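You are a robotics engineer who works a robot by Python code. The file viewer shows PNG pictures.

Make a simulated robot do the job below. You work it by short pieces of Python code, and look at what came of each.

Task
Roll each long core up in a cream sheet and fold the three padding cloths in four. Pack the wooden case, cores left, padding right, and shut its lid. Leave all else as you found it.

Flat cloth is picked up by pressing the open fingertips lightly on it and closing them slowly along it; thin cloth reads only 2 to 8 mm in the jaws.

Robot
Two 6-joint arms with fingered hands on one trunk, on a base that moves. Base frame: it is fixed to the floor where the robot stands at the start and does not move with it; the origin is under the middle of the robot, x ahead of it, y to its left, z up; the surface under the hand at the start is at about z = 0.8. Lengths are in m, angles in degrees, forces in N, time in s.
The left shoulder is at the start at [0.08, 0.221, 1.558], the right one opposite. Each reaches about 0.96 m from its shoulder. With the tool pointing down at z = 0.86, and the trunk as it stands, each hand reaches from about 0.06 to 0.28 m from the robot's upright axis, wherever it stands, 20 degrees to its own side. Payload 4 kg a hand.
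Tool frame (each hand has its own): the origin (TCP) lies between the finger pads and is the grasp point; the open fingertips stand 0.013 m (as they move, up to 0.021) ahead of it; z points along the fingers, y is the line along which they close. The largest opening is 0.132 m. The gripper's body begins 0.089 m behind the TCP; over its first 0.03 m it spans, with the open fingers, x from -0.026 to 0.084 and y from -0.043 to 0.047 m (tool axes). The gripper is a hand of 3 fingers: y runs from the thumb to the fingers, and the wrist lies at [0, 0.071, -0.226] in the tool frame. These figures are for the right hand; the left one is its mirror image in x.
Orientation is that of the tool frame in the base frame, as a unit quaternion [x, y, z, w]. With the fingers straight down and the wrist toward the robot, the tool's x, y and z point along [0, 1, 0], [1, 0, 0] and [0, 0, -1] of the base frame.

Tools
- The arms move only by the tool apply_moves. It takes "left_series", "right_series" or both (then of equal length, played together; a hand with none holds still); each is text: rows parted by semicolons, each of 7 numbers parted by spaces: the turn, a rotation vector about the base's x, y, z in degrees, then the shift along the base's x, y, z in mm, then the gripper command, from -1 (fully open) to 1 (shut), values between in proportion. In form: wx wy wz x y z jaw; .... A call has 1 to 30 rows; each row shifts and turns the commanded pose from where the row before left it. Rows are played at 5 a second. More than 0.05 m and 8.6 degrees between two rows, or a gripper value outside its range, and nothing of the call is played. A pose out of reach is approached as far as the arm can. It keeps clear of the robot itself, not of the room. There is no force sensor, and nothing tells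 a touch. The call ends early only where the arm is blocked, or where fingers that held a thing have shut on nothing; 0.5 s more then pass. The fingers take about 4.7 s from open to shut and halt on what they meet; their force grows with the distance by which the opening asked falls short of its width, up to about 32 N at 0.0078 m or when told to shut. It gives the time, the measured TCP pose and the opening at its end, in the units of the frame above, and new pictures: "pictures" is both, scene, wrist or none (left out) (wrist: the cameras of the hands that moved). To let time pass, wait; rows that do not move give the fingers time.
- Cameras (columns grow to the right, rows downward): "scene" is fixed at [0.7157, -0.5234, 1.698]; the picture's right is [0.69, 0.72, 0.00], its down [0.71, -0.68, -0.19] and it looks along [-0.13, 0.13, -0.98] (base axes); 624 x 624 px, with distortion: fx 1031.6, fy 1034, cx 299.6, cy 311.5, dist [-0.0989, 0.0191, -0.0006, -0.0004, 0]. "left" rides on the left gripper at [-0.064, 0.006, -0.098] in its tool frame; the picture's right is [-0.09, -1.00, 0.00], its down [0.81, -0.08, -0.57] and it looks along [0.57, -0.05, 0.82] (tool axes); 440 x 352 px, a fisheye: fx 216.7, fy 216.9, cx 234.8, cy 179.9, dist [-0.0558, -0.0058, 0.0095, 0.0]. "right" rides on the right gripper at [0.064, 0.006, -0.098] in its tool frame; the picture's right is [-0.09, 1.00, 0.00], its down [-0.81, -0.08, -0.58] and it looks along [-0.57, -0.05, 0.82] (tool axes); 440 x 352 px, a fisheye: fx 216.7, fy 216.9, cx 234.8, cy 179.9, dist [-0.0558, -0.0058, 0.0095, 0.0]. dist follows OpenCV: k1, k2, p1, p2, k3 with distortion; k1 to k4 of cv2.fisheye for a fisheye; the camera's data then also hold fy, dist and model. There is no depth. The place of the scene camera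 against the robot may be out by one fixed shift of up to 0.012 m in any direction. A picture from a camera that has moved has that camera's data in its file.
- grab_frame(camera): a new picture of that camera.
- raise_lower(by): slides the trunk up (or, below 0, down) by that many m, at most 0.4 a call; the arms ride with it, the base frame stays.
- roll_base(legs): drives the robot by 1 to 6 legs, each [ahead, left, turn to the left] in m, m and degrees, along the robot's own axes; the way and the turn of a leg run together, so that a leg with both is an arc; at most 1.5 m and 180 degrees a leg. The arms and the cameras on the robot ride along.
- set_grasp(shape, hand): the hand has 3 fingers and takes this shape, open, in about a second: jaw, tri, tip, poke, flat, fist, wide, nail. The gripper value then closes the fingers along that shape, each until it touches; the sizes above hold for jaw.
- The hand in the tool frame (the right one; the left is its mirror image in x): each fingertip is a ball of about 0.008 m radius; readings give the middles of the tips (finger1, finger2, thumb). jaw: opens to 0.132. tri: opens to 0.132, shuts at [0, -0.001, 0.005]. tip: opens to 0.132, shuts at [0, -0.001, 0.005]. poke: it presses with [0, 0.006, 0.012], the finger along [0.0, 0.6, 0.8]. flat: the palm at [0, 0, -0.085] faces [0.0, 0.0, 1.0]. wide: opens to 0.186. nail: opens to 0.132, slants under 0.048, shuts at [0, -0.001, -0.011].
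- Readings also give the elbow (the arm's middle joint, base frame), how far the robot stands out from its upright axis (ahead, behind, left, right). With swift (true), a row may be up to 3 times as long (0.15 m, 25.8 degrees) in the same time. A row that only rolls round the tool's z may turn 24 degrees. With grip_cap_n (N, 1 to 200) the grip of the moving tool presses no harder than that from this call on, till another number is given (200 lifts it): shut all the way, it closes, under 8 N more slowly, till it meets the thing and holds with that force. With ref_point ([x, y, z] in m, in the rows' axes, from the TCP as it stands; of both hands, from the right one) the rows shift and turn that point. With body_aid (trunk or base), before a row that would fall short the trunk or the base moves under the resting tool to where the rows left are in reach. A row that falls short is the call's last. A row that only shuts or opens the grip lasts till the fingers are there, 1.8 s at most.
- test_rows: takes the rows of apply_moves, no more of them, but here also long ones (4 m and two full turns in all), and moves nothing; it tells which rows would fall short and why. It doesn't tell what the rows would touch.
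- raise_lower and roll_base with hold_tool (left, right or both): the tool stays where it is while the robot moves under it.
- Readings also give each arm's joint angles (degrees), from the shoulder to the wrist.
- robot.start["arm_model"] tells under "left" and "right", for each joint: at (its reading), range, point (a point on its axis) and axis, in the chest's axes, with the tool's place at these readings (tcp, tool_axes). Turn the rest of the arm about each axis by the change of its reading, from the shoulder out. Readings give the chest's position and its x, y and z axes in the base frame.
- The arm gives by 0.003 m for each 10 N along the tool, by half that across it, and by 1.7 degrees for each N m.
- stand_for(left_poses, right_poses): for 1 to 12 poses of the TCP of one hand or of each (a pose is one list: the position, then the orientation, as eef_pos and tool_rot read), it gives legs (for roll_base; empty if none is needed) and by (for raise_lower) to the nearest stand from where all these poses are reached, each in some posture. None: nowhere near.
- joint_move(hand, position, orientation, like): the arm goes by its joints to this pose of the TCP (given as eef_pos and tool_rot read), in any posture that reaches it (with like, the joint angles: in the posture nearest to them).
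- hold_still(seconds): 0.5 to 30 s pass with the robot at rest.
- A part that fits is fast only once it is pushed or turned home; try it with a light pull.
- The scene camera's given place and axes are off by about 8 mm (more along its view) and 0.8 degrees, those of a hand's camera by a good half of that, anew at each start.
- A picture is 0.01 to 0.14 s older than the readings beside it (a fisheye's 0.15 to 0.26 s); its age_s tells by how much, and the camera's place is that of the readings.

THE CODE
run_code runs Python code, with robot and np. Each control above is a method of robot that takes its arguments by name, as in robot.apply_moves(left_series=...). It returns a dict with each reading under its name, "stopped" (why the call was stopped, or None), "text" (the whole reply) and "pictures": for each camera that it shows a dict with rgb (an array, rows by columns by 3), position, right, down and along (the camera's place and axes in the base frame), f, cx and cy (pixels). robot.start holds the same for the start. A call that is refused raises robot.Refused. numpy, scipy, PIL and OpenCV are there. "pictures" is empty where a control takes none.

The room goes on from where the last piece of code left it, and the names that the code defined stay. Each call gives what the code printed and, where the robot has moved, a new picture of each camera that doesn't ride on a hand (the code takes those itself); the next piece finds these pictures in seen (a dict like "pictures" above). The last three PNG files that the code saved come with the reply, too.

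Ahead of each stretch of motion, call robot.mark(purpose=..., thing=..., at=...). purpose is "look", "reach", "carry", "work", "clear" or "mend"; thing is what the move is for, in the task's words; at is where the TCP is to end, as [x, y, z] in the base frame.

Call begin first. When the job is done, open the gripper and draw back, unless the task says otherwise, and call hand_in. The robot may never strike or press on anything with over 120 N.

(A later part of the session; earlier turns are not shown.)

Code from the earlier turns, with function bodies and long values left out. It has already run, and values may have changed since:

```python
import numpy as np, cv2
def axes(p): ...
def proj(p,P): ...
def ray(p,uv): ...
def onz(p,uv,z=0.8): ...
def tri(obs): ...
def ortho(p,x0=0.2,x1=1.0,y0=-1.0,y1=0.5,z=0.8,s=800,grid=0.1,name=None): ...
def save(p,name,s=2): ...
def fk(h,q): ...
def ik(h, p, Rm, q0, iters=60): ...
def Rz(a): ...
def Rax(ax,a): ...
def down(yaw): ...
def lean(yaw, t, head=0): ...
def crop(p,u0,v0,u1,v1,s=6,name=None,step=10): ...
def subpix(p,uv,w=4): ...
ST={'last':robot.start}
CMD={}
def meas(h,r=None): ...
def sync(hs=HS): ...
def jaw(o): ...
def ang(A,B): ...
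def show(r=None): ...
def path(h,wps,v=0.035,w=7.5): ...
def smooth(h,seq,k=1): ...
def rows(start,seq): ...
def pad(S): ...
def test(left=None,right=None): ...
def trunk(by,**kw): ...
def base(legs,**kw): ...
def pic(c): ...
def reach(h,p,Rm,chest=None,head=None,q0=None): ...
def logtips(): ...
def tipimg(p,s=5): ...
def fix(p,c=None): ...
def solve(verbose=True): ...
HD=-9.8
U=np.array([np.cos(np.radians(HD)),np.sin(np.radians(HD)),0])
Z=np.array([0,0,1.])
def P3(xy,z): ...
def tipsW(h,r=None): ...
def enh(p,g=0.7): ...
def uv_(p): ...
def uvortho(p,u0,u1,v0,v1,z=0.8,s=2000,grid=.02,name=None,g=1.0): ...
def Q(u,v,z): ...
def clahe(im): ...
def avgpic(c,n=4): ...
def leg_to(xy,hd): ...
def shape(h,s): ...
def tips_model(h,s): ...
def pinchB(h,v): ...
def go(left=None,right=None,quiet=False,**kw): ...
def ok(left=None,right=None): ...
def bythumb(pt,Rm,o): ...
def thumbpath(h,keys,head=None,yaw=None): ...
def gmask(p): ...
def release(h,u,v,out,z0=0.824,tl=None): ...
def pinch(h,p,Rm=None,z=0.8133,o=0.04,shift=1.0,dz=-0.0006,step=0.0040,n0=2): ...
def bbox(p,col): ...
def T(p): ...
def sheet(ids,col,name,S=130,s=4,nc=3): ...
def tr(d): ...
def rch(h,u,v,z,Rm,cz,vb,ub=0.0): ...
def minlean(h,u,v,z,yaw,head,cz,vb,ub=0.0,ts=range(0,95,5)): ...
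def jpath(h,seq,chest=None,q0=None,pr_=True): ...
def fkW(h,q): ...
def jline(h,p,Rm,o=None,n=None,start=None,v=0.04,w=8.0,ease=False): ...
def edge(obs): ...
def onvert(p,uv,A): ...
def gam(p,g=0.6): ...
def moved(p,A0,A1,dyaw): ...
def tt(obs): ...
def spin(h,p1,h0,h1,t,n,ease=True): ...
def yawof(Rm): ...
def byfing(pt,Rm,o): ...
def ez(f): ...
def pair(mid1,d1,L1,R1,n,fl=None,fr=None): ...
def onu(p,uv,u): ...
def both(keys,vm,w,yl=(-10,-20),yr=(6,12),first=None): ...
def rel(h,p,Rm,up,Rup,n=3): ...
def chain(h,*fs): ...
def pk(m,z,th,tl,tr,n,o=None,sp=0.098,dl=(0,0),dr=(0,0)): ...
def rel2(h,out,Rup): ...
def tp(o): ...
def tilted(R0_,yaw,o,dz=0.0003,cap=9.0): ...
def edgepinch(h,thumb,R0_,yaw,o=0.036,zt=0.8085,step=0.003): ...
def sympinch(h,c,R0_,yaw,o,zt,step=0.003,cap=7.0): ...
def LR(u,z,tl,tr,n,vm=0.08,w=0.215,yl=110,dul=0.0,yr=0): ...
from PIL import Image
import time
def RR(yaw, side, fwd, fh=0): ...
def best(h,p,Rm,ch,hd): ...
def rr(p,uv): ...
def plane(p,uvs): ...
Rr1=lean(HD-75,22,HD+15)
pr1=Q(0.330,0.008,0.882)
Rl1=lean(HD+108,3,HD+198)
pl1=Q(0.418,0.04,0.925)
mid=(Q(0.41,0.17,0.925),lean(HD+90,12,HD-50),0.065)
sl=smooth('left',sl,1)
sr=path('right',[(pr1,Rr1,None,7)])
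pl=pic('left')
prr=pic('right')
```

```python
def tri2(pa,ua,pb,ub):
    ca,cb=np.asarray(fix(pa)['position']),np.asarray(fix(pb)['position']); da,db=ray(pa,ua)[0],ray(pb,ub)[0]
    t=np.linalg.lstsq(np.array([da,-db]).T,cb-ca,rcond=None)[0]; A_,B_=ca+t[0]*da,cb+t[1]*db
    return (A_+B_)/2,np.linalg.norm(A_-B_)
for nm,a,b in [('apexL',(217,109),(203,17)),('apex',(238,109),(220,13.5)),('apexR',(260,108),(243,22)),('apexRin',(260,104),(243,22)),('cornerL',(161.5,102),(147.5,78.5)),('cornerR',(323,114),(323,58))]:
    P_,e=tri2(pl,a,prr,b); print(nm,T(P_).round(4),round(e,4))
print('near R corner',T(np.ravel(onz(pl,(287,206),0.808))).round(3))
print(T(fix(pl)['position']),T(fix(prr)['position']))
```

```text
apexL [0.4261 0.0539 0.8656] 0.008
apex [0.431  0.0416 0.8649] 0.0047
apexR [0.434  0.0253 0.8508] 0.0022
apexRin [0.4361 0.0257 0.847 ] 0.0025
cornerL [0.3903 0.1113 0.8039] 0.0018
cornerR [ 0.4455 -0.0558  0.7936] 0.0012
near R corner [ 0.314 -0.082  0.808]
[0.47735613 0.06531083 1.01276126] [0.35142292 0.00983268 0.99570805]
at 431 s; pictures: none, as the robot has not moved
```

```python
Rl2=lean(HD+106.6,9,HD+196.6); c_=Q(0.412,0.0345,0.855); yl=Rl2[:,1]
sl=path('left',[(c_+0.03*Z+0.003*U,Rl2,0.056,2),(c_,None,0.054,2),(c_+0.010*yl,None,0.0,10),(None,None,None,2)])
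_=jpath('left',sl[::3])
if ok(sl,None):
    robot.mark(purpose='reach',thing='red padding cloth',at=sl[-1][0].tolist())
    r=go(sl,None)
    pl=pic('left'); prr=pic('right')
    Image.fromarray(np.hstack([pl['rgb'],prr['rgb']])).resize((1760,704)).save('b.png')
```

```text
[0.416 0.037 0.905] [-27, 2, 0, 83, 36, -63, 126] 0.000
[0.412 0.035 0.855] [-26, 5, 0, 70, 41, -58, 119] 0.000
[0.411 0.037 0.855] [-26, 5, 0, 70, 41, -58, 119] 0.000
[0.41  0.04  0.855] [-25, 4, 0, 70, 41, -58, 118] 0.000
[0.409 0.043 0.855] [-25, 4, 0, 71, 41, -59, 118] 0.000
[0.409 0.044 0.855] [-25, 4, 0, 71, 41, -59, 118] 0.000
16 rows: every row is in reach
left fingertips at the last pose, as now bent (base frame): [[0.417, 0.013, 0.849], [0.393, 0.011, 0.852], [0.414, -0.064, 0.851]]
t 434.5 stopped None base [0.0084, 0.061, -9.9] chest z 1.5731
left [ 0.4101 -0.0252  0.855 ] err mm [-0.6  1.   0. ] ang 0.3 open 0.0 q [-25, 3, 0, 73, 41, -59, 119]
right [ 0.3251 -0.0466  0.8835] err mm [-1.4  1.7  1.5] ang 0.4 open 0.0094 q [-23, -24, 0, 100, 46, -57, 70]
at 436 s; pictures: scene, b.png
```

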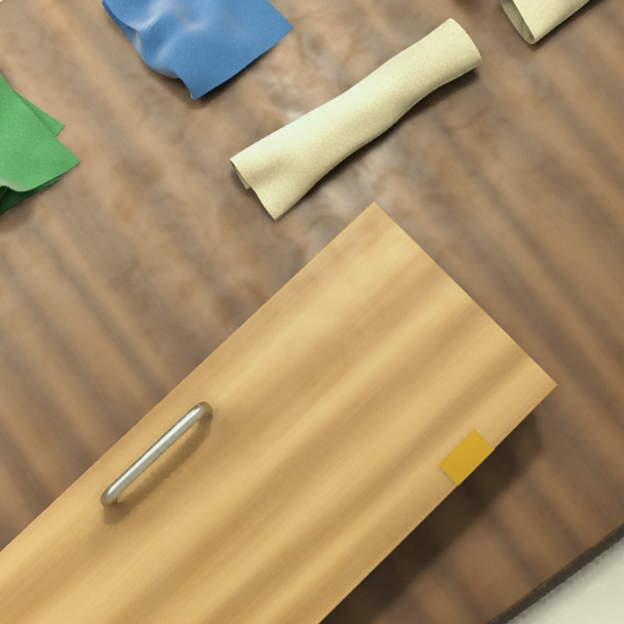

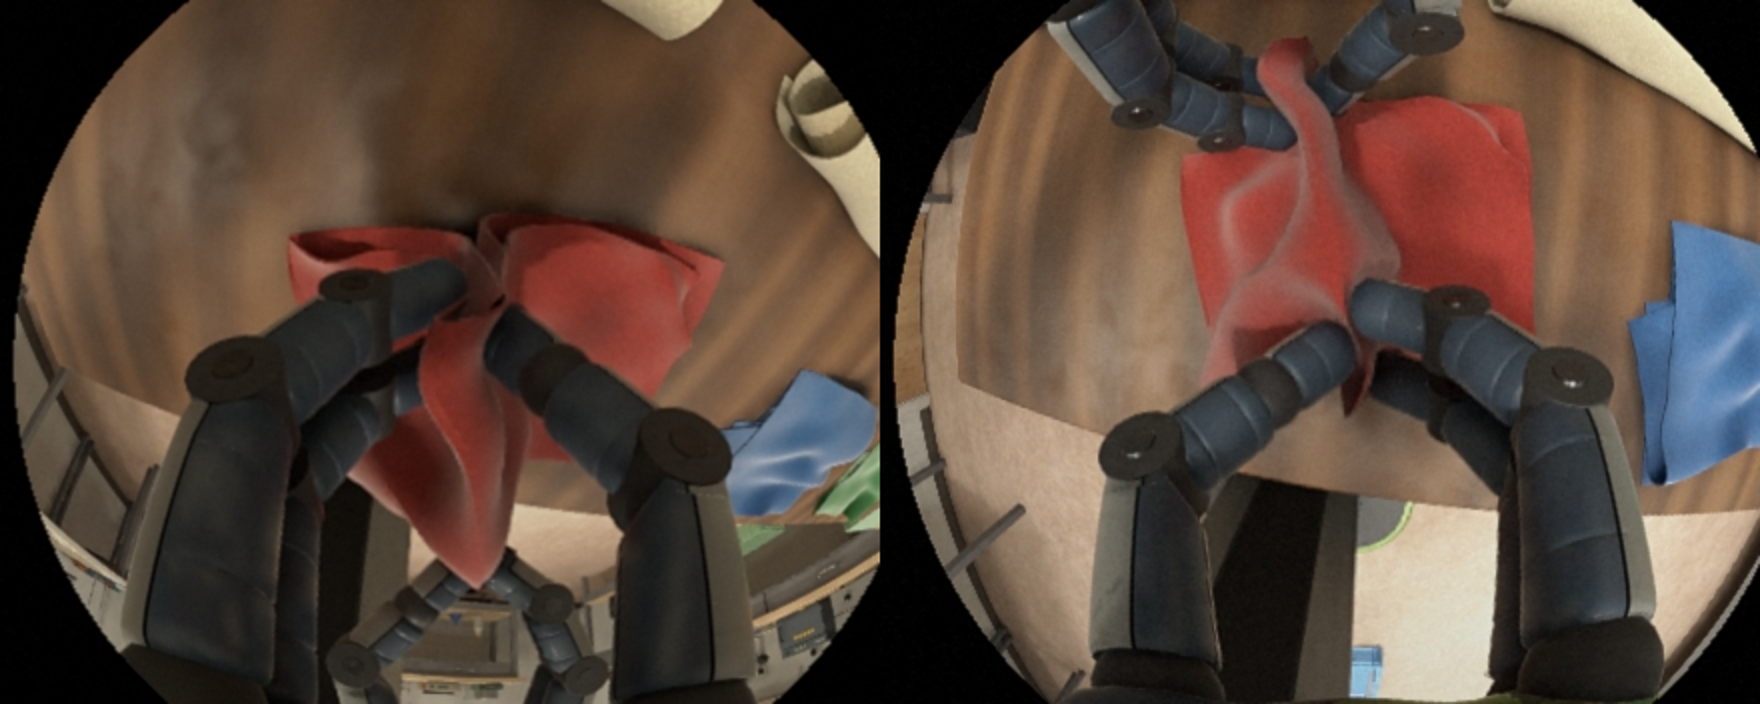

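```python
print(ST['last']['left_fingertips'],ST['last']['right_fingertips'])
_=crop(gam(pl,0.6),170,90,300,240,s=7,name='c.png')
_=crop(gam(prr,0.6),140,0,280,130,s=7,name='d.png')
```

```text
[[-0.0124, 0.0078, 0.0059], [0.0116, 0.0084, 0.0061], [-0.0001, -0.0099, 0.0064]] [[0.012, 0.0075, 0.0029], [-0.0124, 0.0085, 0.0039], [-0.0003, -0.0087, 0.0004]]
at 436 s; pictures: c.png, d.png
```

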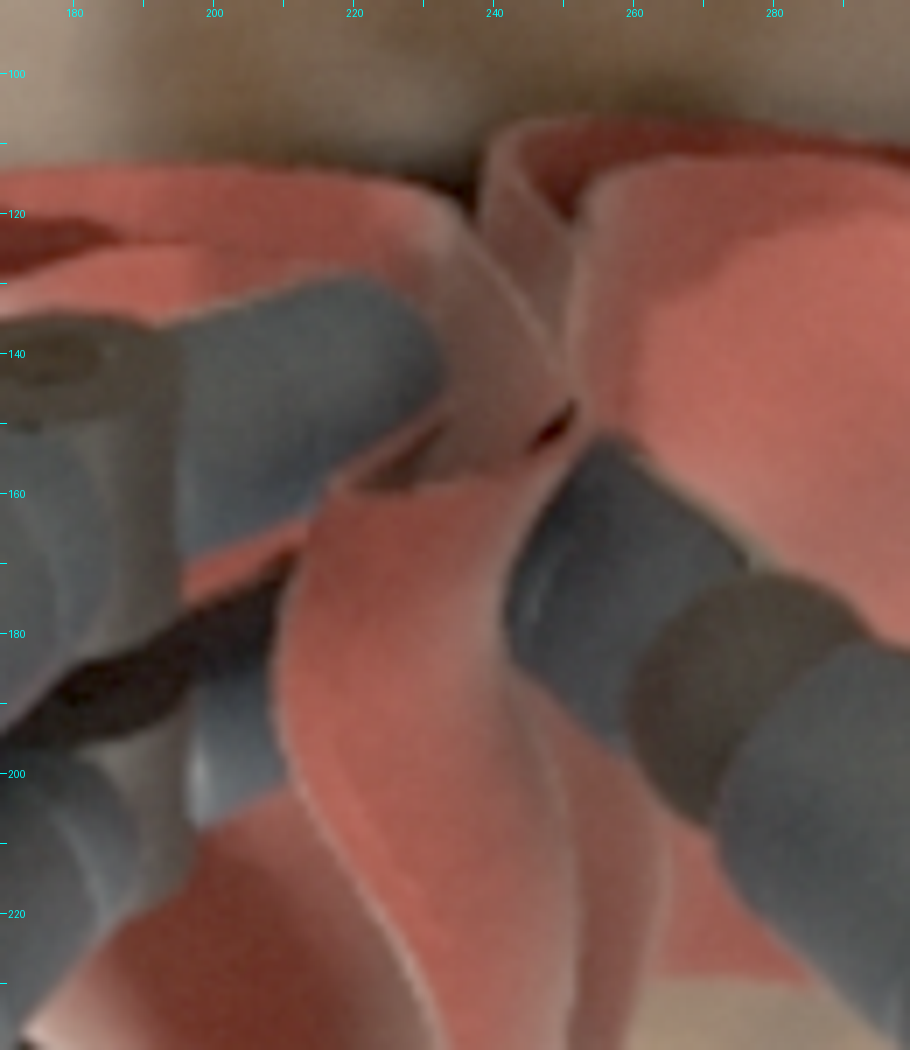

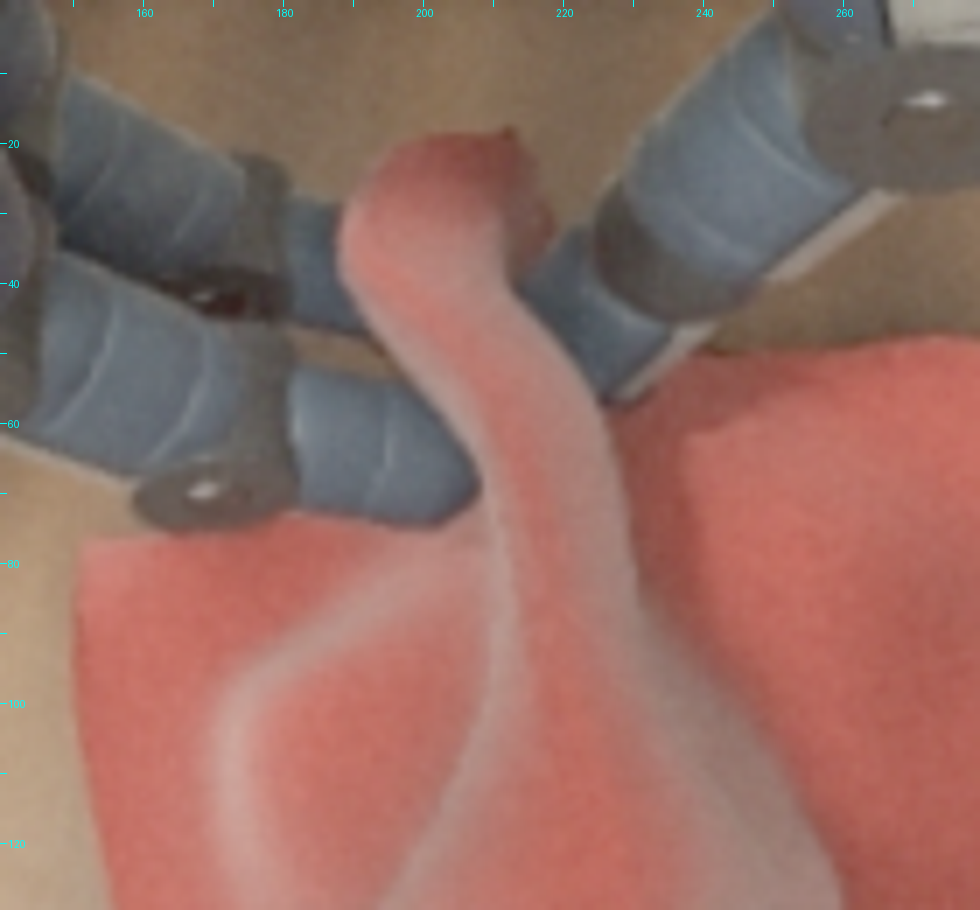

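```python
pl0,Rl0,_=CMD['left']; pr0,Rr0,_=CMD['right']
print(T(pl0),T(pr0),np.linalg.norm(pl0-pr0))
dd=(pl0-pr0)*[1,1,0]; dd/=np.linalg.norm(dd)
prn=pr0+0.02*Z; pln=P3(prn+0.092*dd,0.893)
sl=path('left',[(pln,None,None,4)]); sr=path('right',[(prn,None,None,4)])
if ok(sl,sr):
    robot.mark(purpose='work',thing='red padding cloth',at=pln.tolist())
    r=go(sl,sr)
    print(ST['last']['left_fingertips'],ST['last']['right_fingertips'])
    pl=pic('left'); prr=pic('right')
    Image.fromarray(np.hstack([pl['rgb'],prr['rgb']])).resize((1760,704)).save('b.png')
```

```text
[0.40914312 0.04408323 0.855     ] [0.33  0.008 0.882] 0.09107487052926491
4 rows: every row is in reach
left fingertips at the last pose, as now bent (base frame): [[0.425, -0.015, 0.885], [0.401, -0.018, 0.888], [0.415, -0.034, 0.887]]
right fingertips at the last pose, as now bent (base frame): [[0.338, -0.052, 0.906], [0.316, -0.056, 0.896], [0.325, -0.039, 0.903]]
t 441.3 stopped None base [0.0084, 0.061, -9.9] chest z 1.5731
left [ 0.4153 -0.0239  0.8931] err mm [-0.2  1.   0.1] ang 0.3 open 0.0 q [-24, 1, 0, 81, 38, -64, 123]
right [ 0.3249 -0.0466  0.9034] err mm [-1.6  1.7  1.4] ang 0.4 open 0.0094 q [-23, -25, 0, 104, 44, -60, 72]
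[[-0.0124, 0.0078, 0.0059], [0.0116, 0.0084, 0.0061], [-0.0001, -0.0099, 0.0064]] [[0.012, 0.0075, 0.0029], [-0.012, 0.0111, 0.0039], [-0.0003, -0.0087, 0.0004]]
at 441 s; pictures: scene, b.png
```

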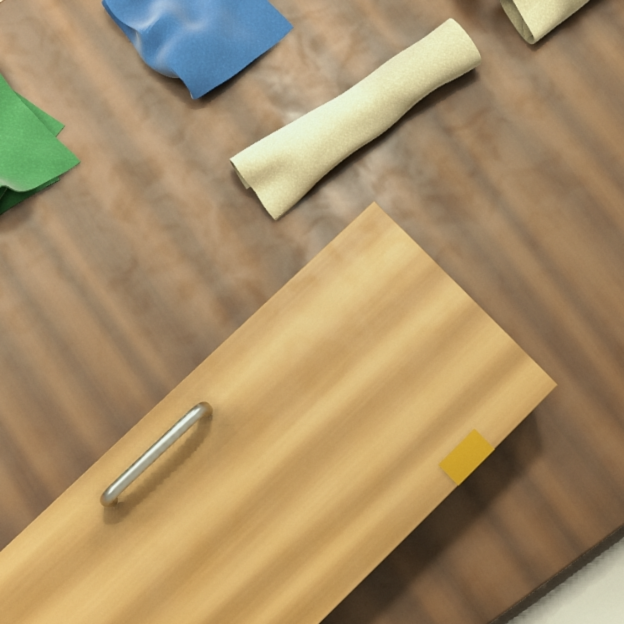

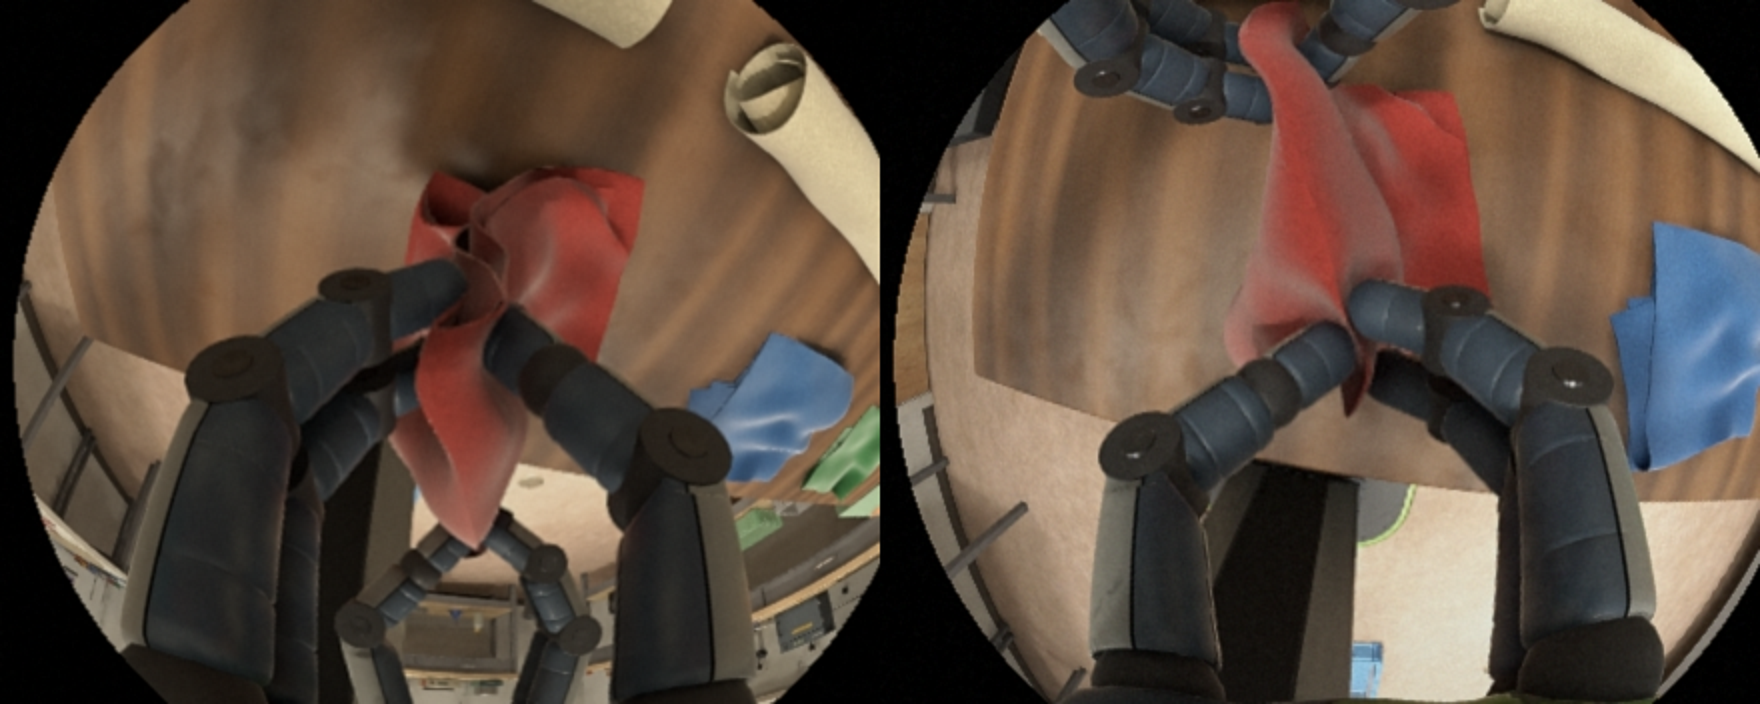

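```python
def rp(m,z,hd,tilt,n,sp=0.093,tl=9,tr_=22,dzl=-0.008,o=None):
    # ridge hold: right hand near, left hand far. m: right TCP (u,v); hd: ridge heading rel. table; tilt>0: fingers point to the right
    d=Rz(HD+hd)@np.array([1,0,0.]); pr_=Q(m[0],m[1],z); pl_=pr_+sp*d+dzl*Z
    Tt=Rax(d,-tilt)
    return (pl_,Tt@lean(HD+hd+90,tl,HD+hd+180),o,n),(pr_,Tt@lean(HD+hd-90,tr_,HD+hd),o,n)
print((Rax(np.array([1,0,0.]),-20)@np.array([0,0,-1.])))
D_=np.array([-np.sin(np.radians(17)),np.cos(np.radians(17))]); m0=np.array([0.348,0.002])
W=[rp(m0,0.930,17,0,4),rp(m0+0.028*D_,0.921,17,4,3),rp(m0+0.066*D_,0.892,17,10,3),rp(m0+0.100*D_,0.857,17,17,3,dzl=-0.005),rp(m0+0.125*D_,0.832,17,22,3,dzl=-0.002)]
sl=smooth('left',path('left',[w[0] for w in W]),1); sr=smooth('right',path('right',[w[1] for w in W]),1)
_=jpath('left',sl[::3]); _=jpath('right',sr[::3]); print(ok(sl,sr))
```

```text
[ 0.         -0.34202014 -0.93969262]
[0.42  0.042 0.9  ] [-25, 3, 0, 80, 38, -65, 124] 0.000
[0.435 0.032 0.919] [-25, 6, 0, 80, 37, -67, 126] 0.000
[0.429 0.057 0.911] [-20, 2, 0, 82, 43, -67, 119] 0.000
[0.418 0.092 0.884] [-13, -2, 0, 80, 52, -66, 106] 0.000
[0.408 0.124 0.853] [-4, -3, 0, 73, 62, -69, 90] 0.000
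[0.4   0.149 0.83 ] [3, -2, 0, 65, 67, -73, 78] 0.000
[0.334 0.006 0.909] [-20, -24, 0, 104, 44, -63, 72] 0.000
[0.346 0.005 0.928] [-18, -23, 0, 106, 44, -68, 71] 0.000
[0.34  0.03  0.919] [-28, -22, 0, 105, 37, -61, 80] 0.000
[0.329 0.065 0.892] [-42, -18, 0, 98, 26, -53, 94] 0.000
[0.319 0.097 0.858] [-53, -12, 0, 88, 13, -48, 109] 0.000
[0.311 0.122 0.832] [-60, -7, 0, 78, 4, -46, 119] 0.000
16 rows: every row is in reach
left fingertips at the last pose, as now bent (base frame): [[0.43, 0.085, 0.82], [0.406, 0.083, 0.823], [0.42, 0.067, 0.828]]
right fingertips at the last pose, as now bent (base frame): [[0.339, 0.064, 0.838], [0.318, 0.055, 0.83], [0.326, 0.076, 0.83]]
True
at 441 s; pictures: scene
```

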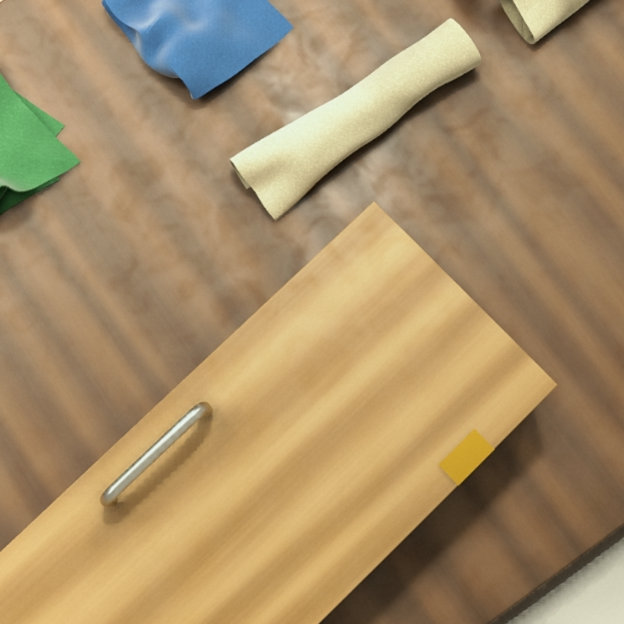

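```python
sl=path('left',[W[0][0]]); sr=path('right',[W[0][1]])
robot.mark(purpose='work',thing='red padding cloth',at=W[-1][1][0].tolist())
r=go(sl,sr)
pl=pic('left'); prr=pic('right')
Image.fromarray(np.hstack([gam(pl,0.8)['rgb'],gam(prr,0.8)['rgb']])).resize((1760,704)).save('b.png')
```

```text
t 442.6 stopped None base [0.0084, 0.0611, -9.9] chest z 1.5731
left [ 0.4355 -0.0445  0.9217] err mm [-0.   1.1 -0.3] ang 0.4 open 0.0 q [-25, 5, 0, 82, 37, -67, 127]
right [ 0.3422 -0.0554  0.9314] err mm [-1.1  1.9  1.4] ang 0.6 open 0.0094 q [-18, -24, 0, 108, 44, -68, 72]
at 443 s; pictures: scene, b.png
```

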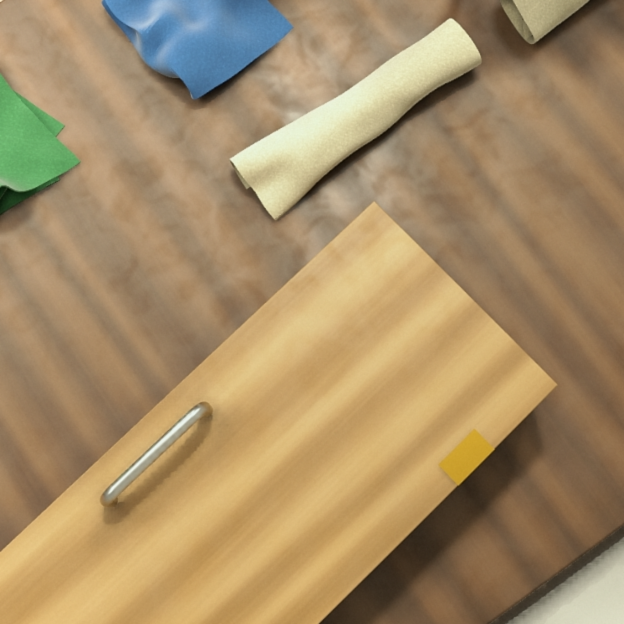

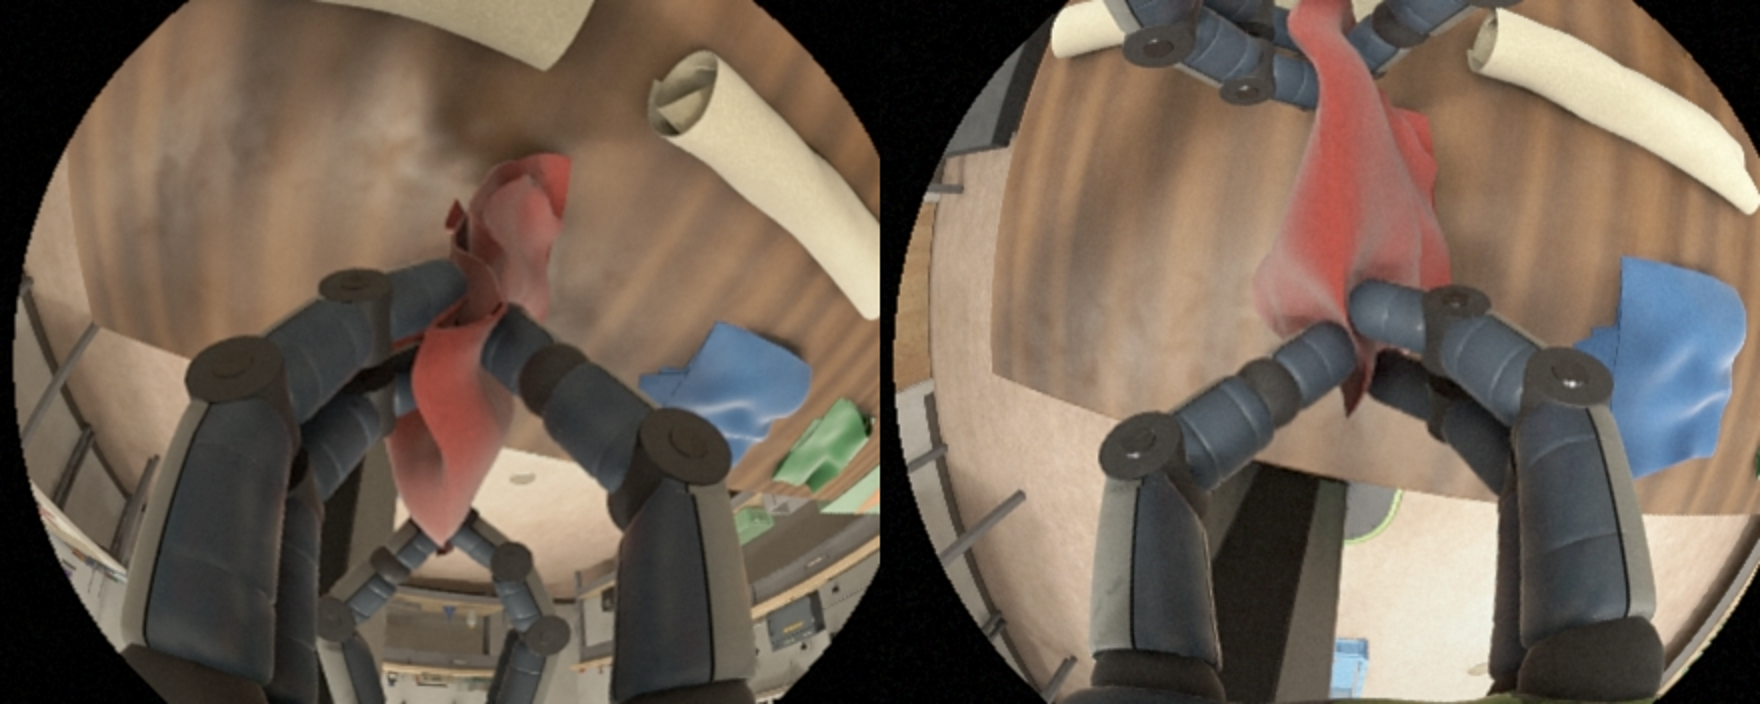

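```python
_=crop(gam(pl,0.6),195,60,305,180,s=8,name='c.png')
c1=np.asarray(fix(pl)['position']); print(T(c1))
for uv in [(228,100),(222,111),(284,78)]:
    print(uv,[T(np.ravel(onz(pl,uv,z_))).round(3).tolist() for z_ in (0.803,0.82,0.835,0.85)])
print(T(np.array(ST['last']['left_eef_pos'])))
```

```text
[0.50516347 0.05608079 1.00240929]
(228, 100) [[0.425, 0.036, 0.803], [0.432, 0.038, 0.82], [0.438, 0.039, 0.835], [0.445, 0.041, 0.85]]
(222, 111) [[0.411, 0.037, 0.803], [0.419, 0.039, 0.82], [0.426, 0.04, 0.835], [0.434, 0.042, 0.85]]
(284, 78) [[0.471, -0.005, 0.803], [0.474, 0.0, 0.82], [0.477, 0.005, 0.835], [0.48, 0.01, 0.85]]
[0.43671946 0.03027559 0.9217    ]
at 443 s; pictures: c.png
```

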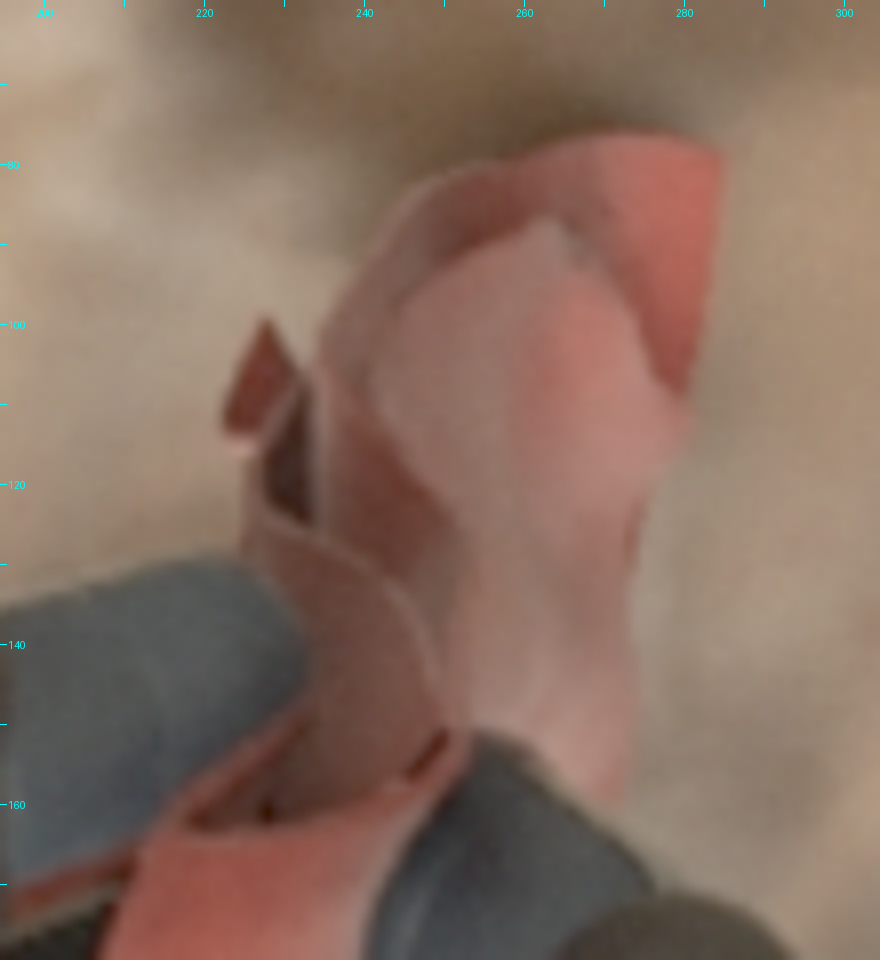

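```python
W=[rp(m0+0.018*D_-[0.002,0],0.918,17,3,2,dzl=-0.012),rp(m0+0.040*D_,0.903,17,7,2,dzl=-0.012),rp(m0+0.072*D_,0.878,17,12,3,dzl=-0.01),rp(m0+0.102*D_,0.852,17,18,3,dzl=-0.005),rp(m0+0.126*D_,0.832,17,23,3,dzl=-0.001)]
sl=smooth('left',path('left',[w[0] for w in W]),1); sr=smooth('right',path('right',[w[1] for w in W]),1)
if ok(sl,sr):
    r=go(sl,sr)
    pl=pic('left'); prr=pic('right')
    Image.fromarray(np.hstack([gam(pl,0.8)['rgb'],gam(prr,0.8)['rgb']])).resize((1760,704)).save('b.png')
```

```text
13 rows: every row is in reach
left fingertips at the last pose, as now bent (base frame): [[0.43, 0.085, 0.821], [0.406, 0.083, 0.823], [0.42, 0.068, 0.829]]
right fingertips at the last pose, as now bent (base frame): [[0.339, 0.065, 0.838], [0.318, 0.057, 0.83], [0.326, 0.076, 0.83]]
t 447.1 stopped None base [0.0084, 0.061, -9.9] chest z 1.5731
left [0.4197 0.0803 0.831 ] err mm [-0.   0.9  0. ] ang 0.6 open 0.0 q [4, -2, 0, 66, 68, -74, 78]
right [0.3267 0.07   0.8337] err mm [-0.8  2.3  1.7] ang 0.6 open 0.0094 q [-62, -6, 0, 78, 2, -46, 122]
at 447 s; pictures: scene, b.png
```

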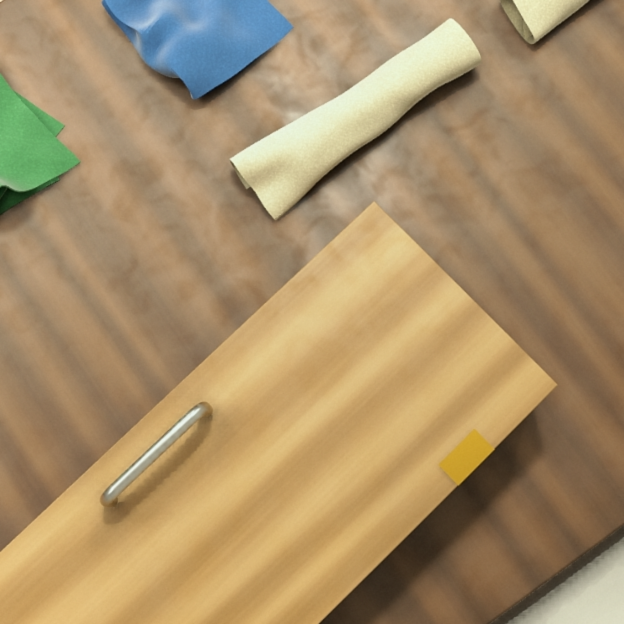

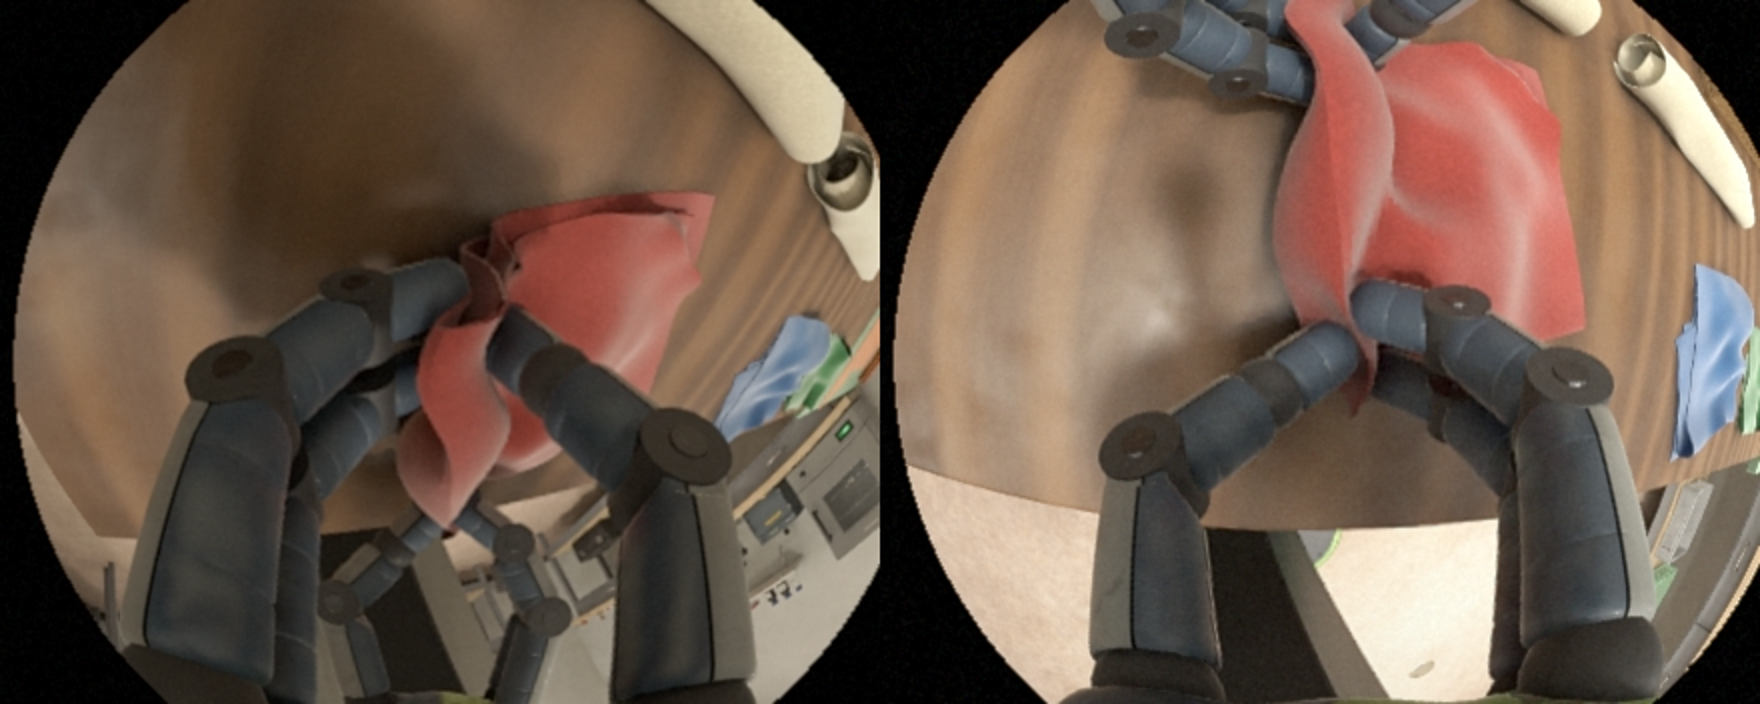

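```python
CMD['left'][2]=0.002; CMD['right'][2]=0.009
mE=m0+0.126*D_
W=[rp(mE+0.016*D_,0.832,17,15,5,dzl=-0.002,o=0.046),rp(mE+0.038*D_,0.833,17,10,3,dzl=-0.002,o=0.05),rp(mE+0.042*D_,0.86,17,6,2,dzl=0.0,o=0.05,sp=0.105)]
sl=path('left',[w[0] for w in W]+[(Q(0.44,0.18,0.915),lean(HD+100,4,HD+10),0.05,3)])
sr=path('right',[w[1] for w in W]+[(Q(0.315,0.075,0.915),lean(HD-65,18,HD+17),0.05,3)])
sl=smooth('left',sl,1); sr=smooth('right',sr,1)
if ok(sl,sr):
    robot.mark(purpose='clear',thing='red padding cloth',at=sr[-1][0].tolist())
    r=go(sl,sr)
    pl=pic('left'); prr=pic('right')
    Image.fromarray(np.hstack([gam(pl,0.8)['rgb'],gam(prr,0.8)['rgb']])).resize((1760,704)).save('b.png')
    _=uvortho(pl,0.22,0.6,-0.1,0.32,z=0.81,s=2200,name='c.png')
    _=uvortho(prr,0.22,0.6,-0.1,0.32,z=0.81,s=2200,name='d.png')
```

```text
13 rows: every row is in reach
left fingertips at the last pose, as now bent (base frame): [[0.476, 0.111, 0.91], [0.452, 0.111, 0.908], [0.464, 0.093, 0.909]]
right fingertips at the last pose, as now bent (base frame): [[0.336, 0.019, 0.918], [0.315, 0.01, 0.909], [0.32, 0.029, 0.915]]
t 450.4 stopped None base [0.0084, 0.0611, -9.9] chest z 1.5731
left [0.4639 0.1028 0.9155] err mm [-0.3  0.3  0.5] ang 0.6 open 0.05 q [-6, -6, 0, 94, 38, -74, 99]
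right [0.3218 0.0228 0.9169] err mm [-1.4  2.5  1.9] ang 0.6 open 0.0486 q [-37, -19, 0, 104, 38, -64, 84]
at 450 s; pictures: scene, b.png, c.png, d.png
```

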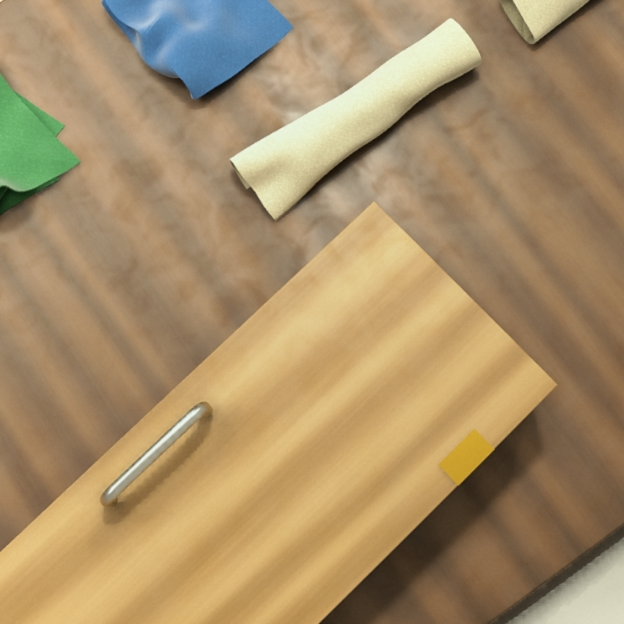

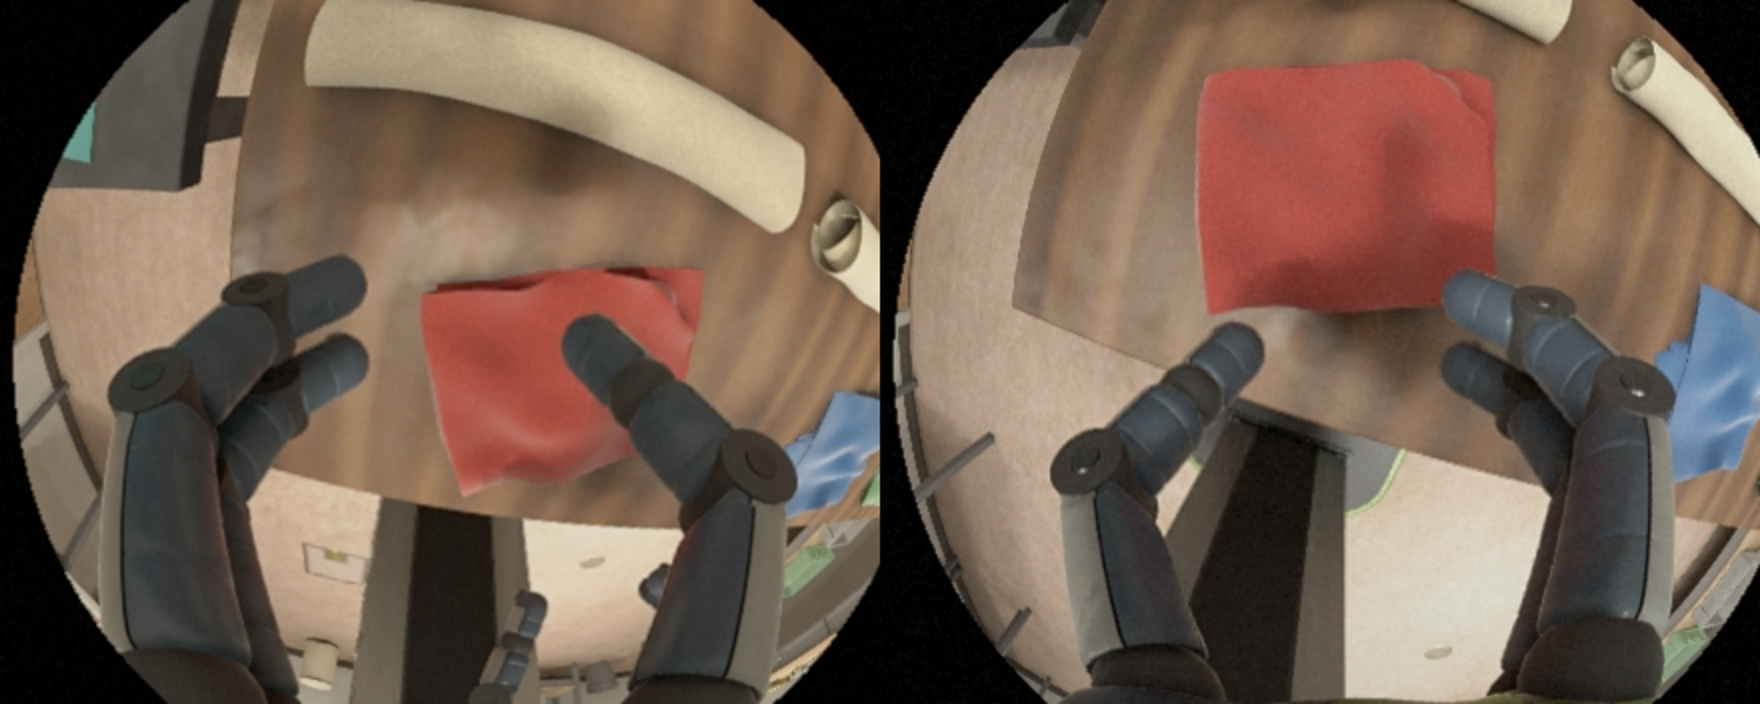

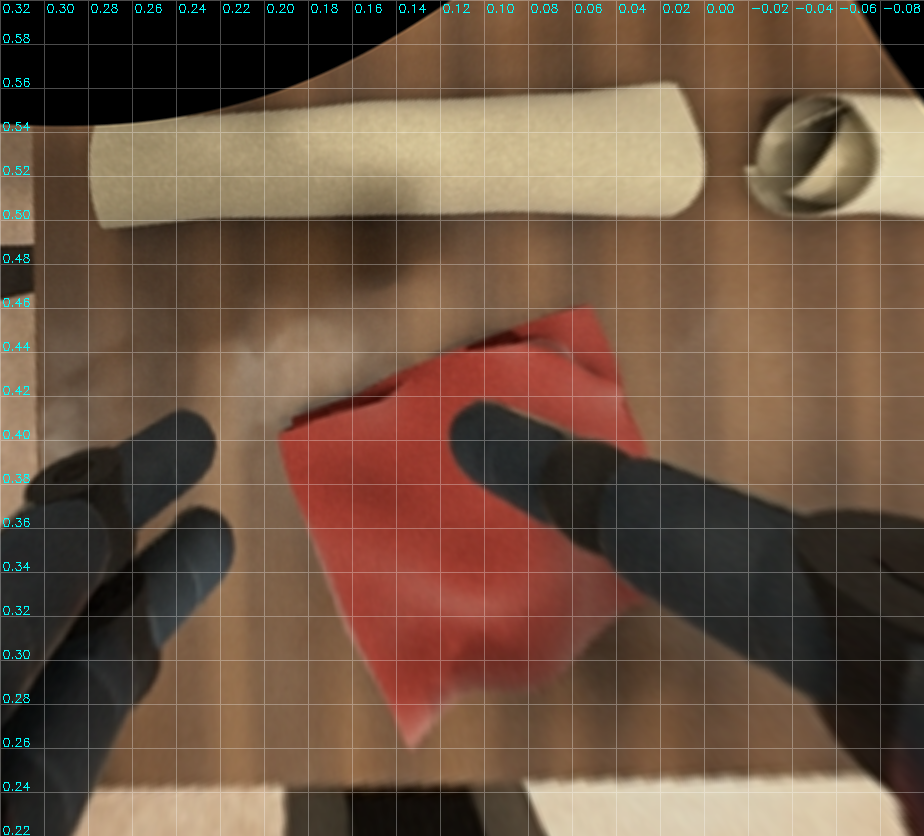

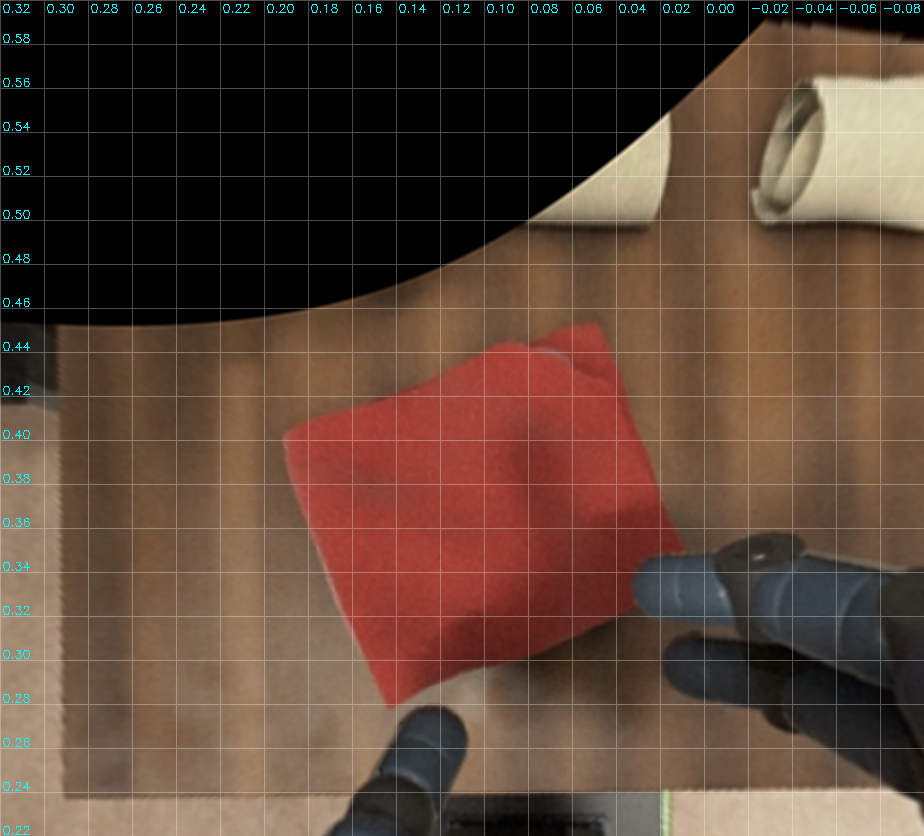

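```python
RED=dict(c0=(0.28,0.143),c1=(0.402,0.19),c2=(0.455,0.05),c3=(0.335,0.005))
a=crop(gam(pl,0.8),385,85,440,160,s=10,name='c.png')
a=crop(gam(prr,0.8),350,5,410,65,s=12,name='d.png')
q0s={'left':[[0,30,0,60,0,-100,0],[10,30,0,60,30,-80,100],[-10,30,0,60,-60,-60,-140],[-10,30,0,60,60,-60,140]],'right':[[0,30,0,60,0,-100,0],[-10,30,0,60,-60,-60,-140],[-10,30,0,60,60,-60,140]]}
def minlean(h,p,yaw,ch,hd,side=0,rng=range(0,61,5)):
    for f in rng:
        q,e=best(h,np.array(p),RR(yaw,side,f),ch,hd)
        if e<1e-3: return f,np.round(q).astype(int).tolist()
    return None
t0=time.time()
for ub in (0.0,0.08):
  for cz in (1.42,1.3):
    ch=Q(ub,-0.38,cz); print('stand',ub,cz)
    for nm,p in (('near',(0.655,-0.46,0.835)),('far',(0.73,-0.46,0.835))):
        for h in ('left','right'):
            print('   ',nm,h,'yaw0',minlean(h,p,0,ch,-10),'yaw180',minlean(h,p,180,ch,-10))
print(time.time()-t0)
```

```text
stand 0.0 1.42
    near left yaw0 (35, [-19, 44, 0, 32, 2, -81, 28]) yaw180 (0, [-19, 44, 0, 31, -27, -43, -137])
    near right yaw0 (40, [-23, 45, 0, 28, 0, -74, 13]) yaw180 (5, [-23, 45, 0, 28, -18, -31, -154])
    far left yaw0 None yaw180 None
    far right yaw0 None yaw180 None
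stand 0.0 1.3
    near left yaw0 (20, [-16, 53, 0, 36, 9, -108, 28]) yaw180 (0, [-19, 40, 0, 60, -20, -65, -149])
    near right yaw0 (25, [-22, 55, 0, 33, 3, -103, 13]) yaw180 (0, [-23, 44, 0, 53, -10, -58, -165])
    far left yaw0 (35, [-16, 63, 0, 15, 2, -83, 25]) yaw180 (0, [-16, 65, 0, 12, -24, -42, -141])
    far right yaw0 (45, [-22, 56, 0, 28, -1, -79, 12]) yaw180 (10, [-22, 56, 0, 27, -16, -35, -158])
stand 0.08 1.42
    near left yaw0 (10, [-17, 50, 0, 22, 13, -99, 26]) yaw180 (0, [-21, 25, 0, 64, -24, -57, -142])
    near right yaw0 (20, [-25, 44, 0, 33, 5, -97, 14]) yaw180 (0, [-26, 29, 0, 58, -13, -49, -158])
    far left yaw0 (30, [-17, 47, 0, 27, 4, -84, 26]) yaw180 (0, [-18, 41, 0, 38, -25, -45, -140])
    far right yaw0 (40, [-25, 45, 0, 29, 0, -74, 15]) yaw180 (5, [-25, 45, 0, 28, -20, -31, -152])
stand 0.08 1.3
    near left yaw0 (35, [-21, 26, 0, 83, 3, -114, 32]) yaw180 (0, [-21, 27, 0, 83, -20, -75, -149])
    near right yaw0 (35, [-26, 30, 0, 77, 2, -112, 17]) yaw180 (0, [-26, 30, 0, 77, -11, -69, -163])
    far left yaw0 (15, [-14, 58, 0, 28, 11, -109, 26]) yaw180 (0, [-18, 38, 0, 64, -19, -66, -150])
    far right yaw0 (25, [-23, 55, 0, 34, 4, -103, 14]) yaw180 (0, [-24, 44, 0, 53, -11, -58, -163])
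6.640533447265625
at 450 s; pictures: c.png, d.png
```

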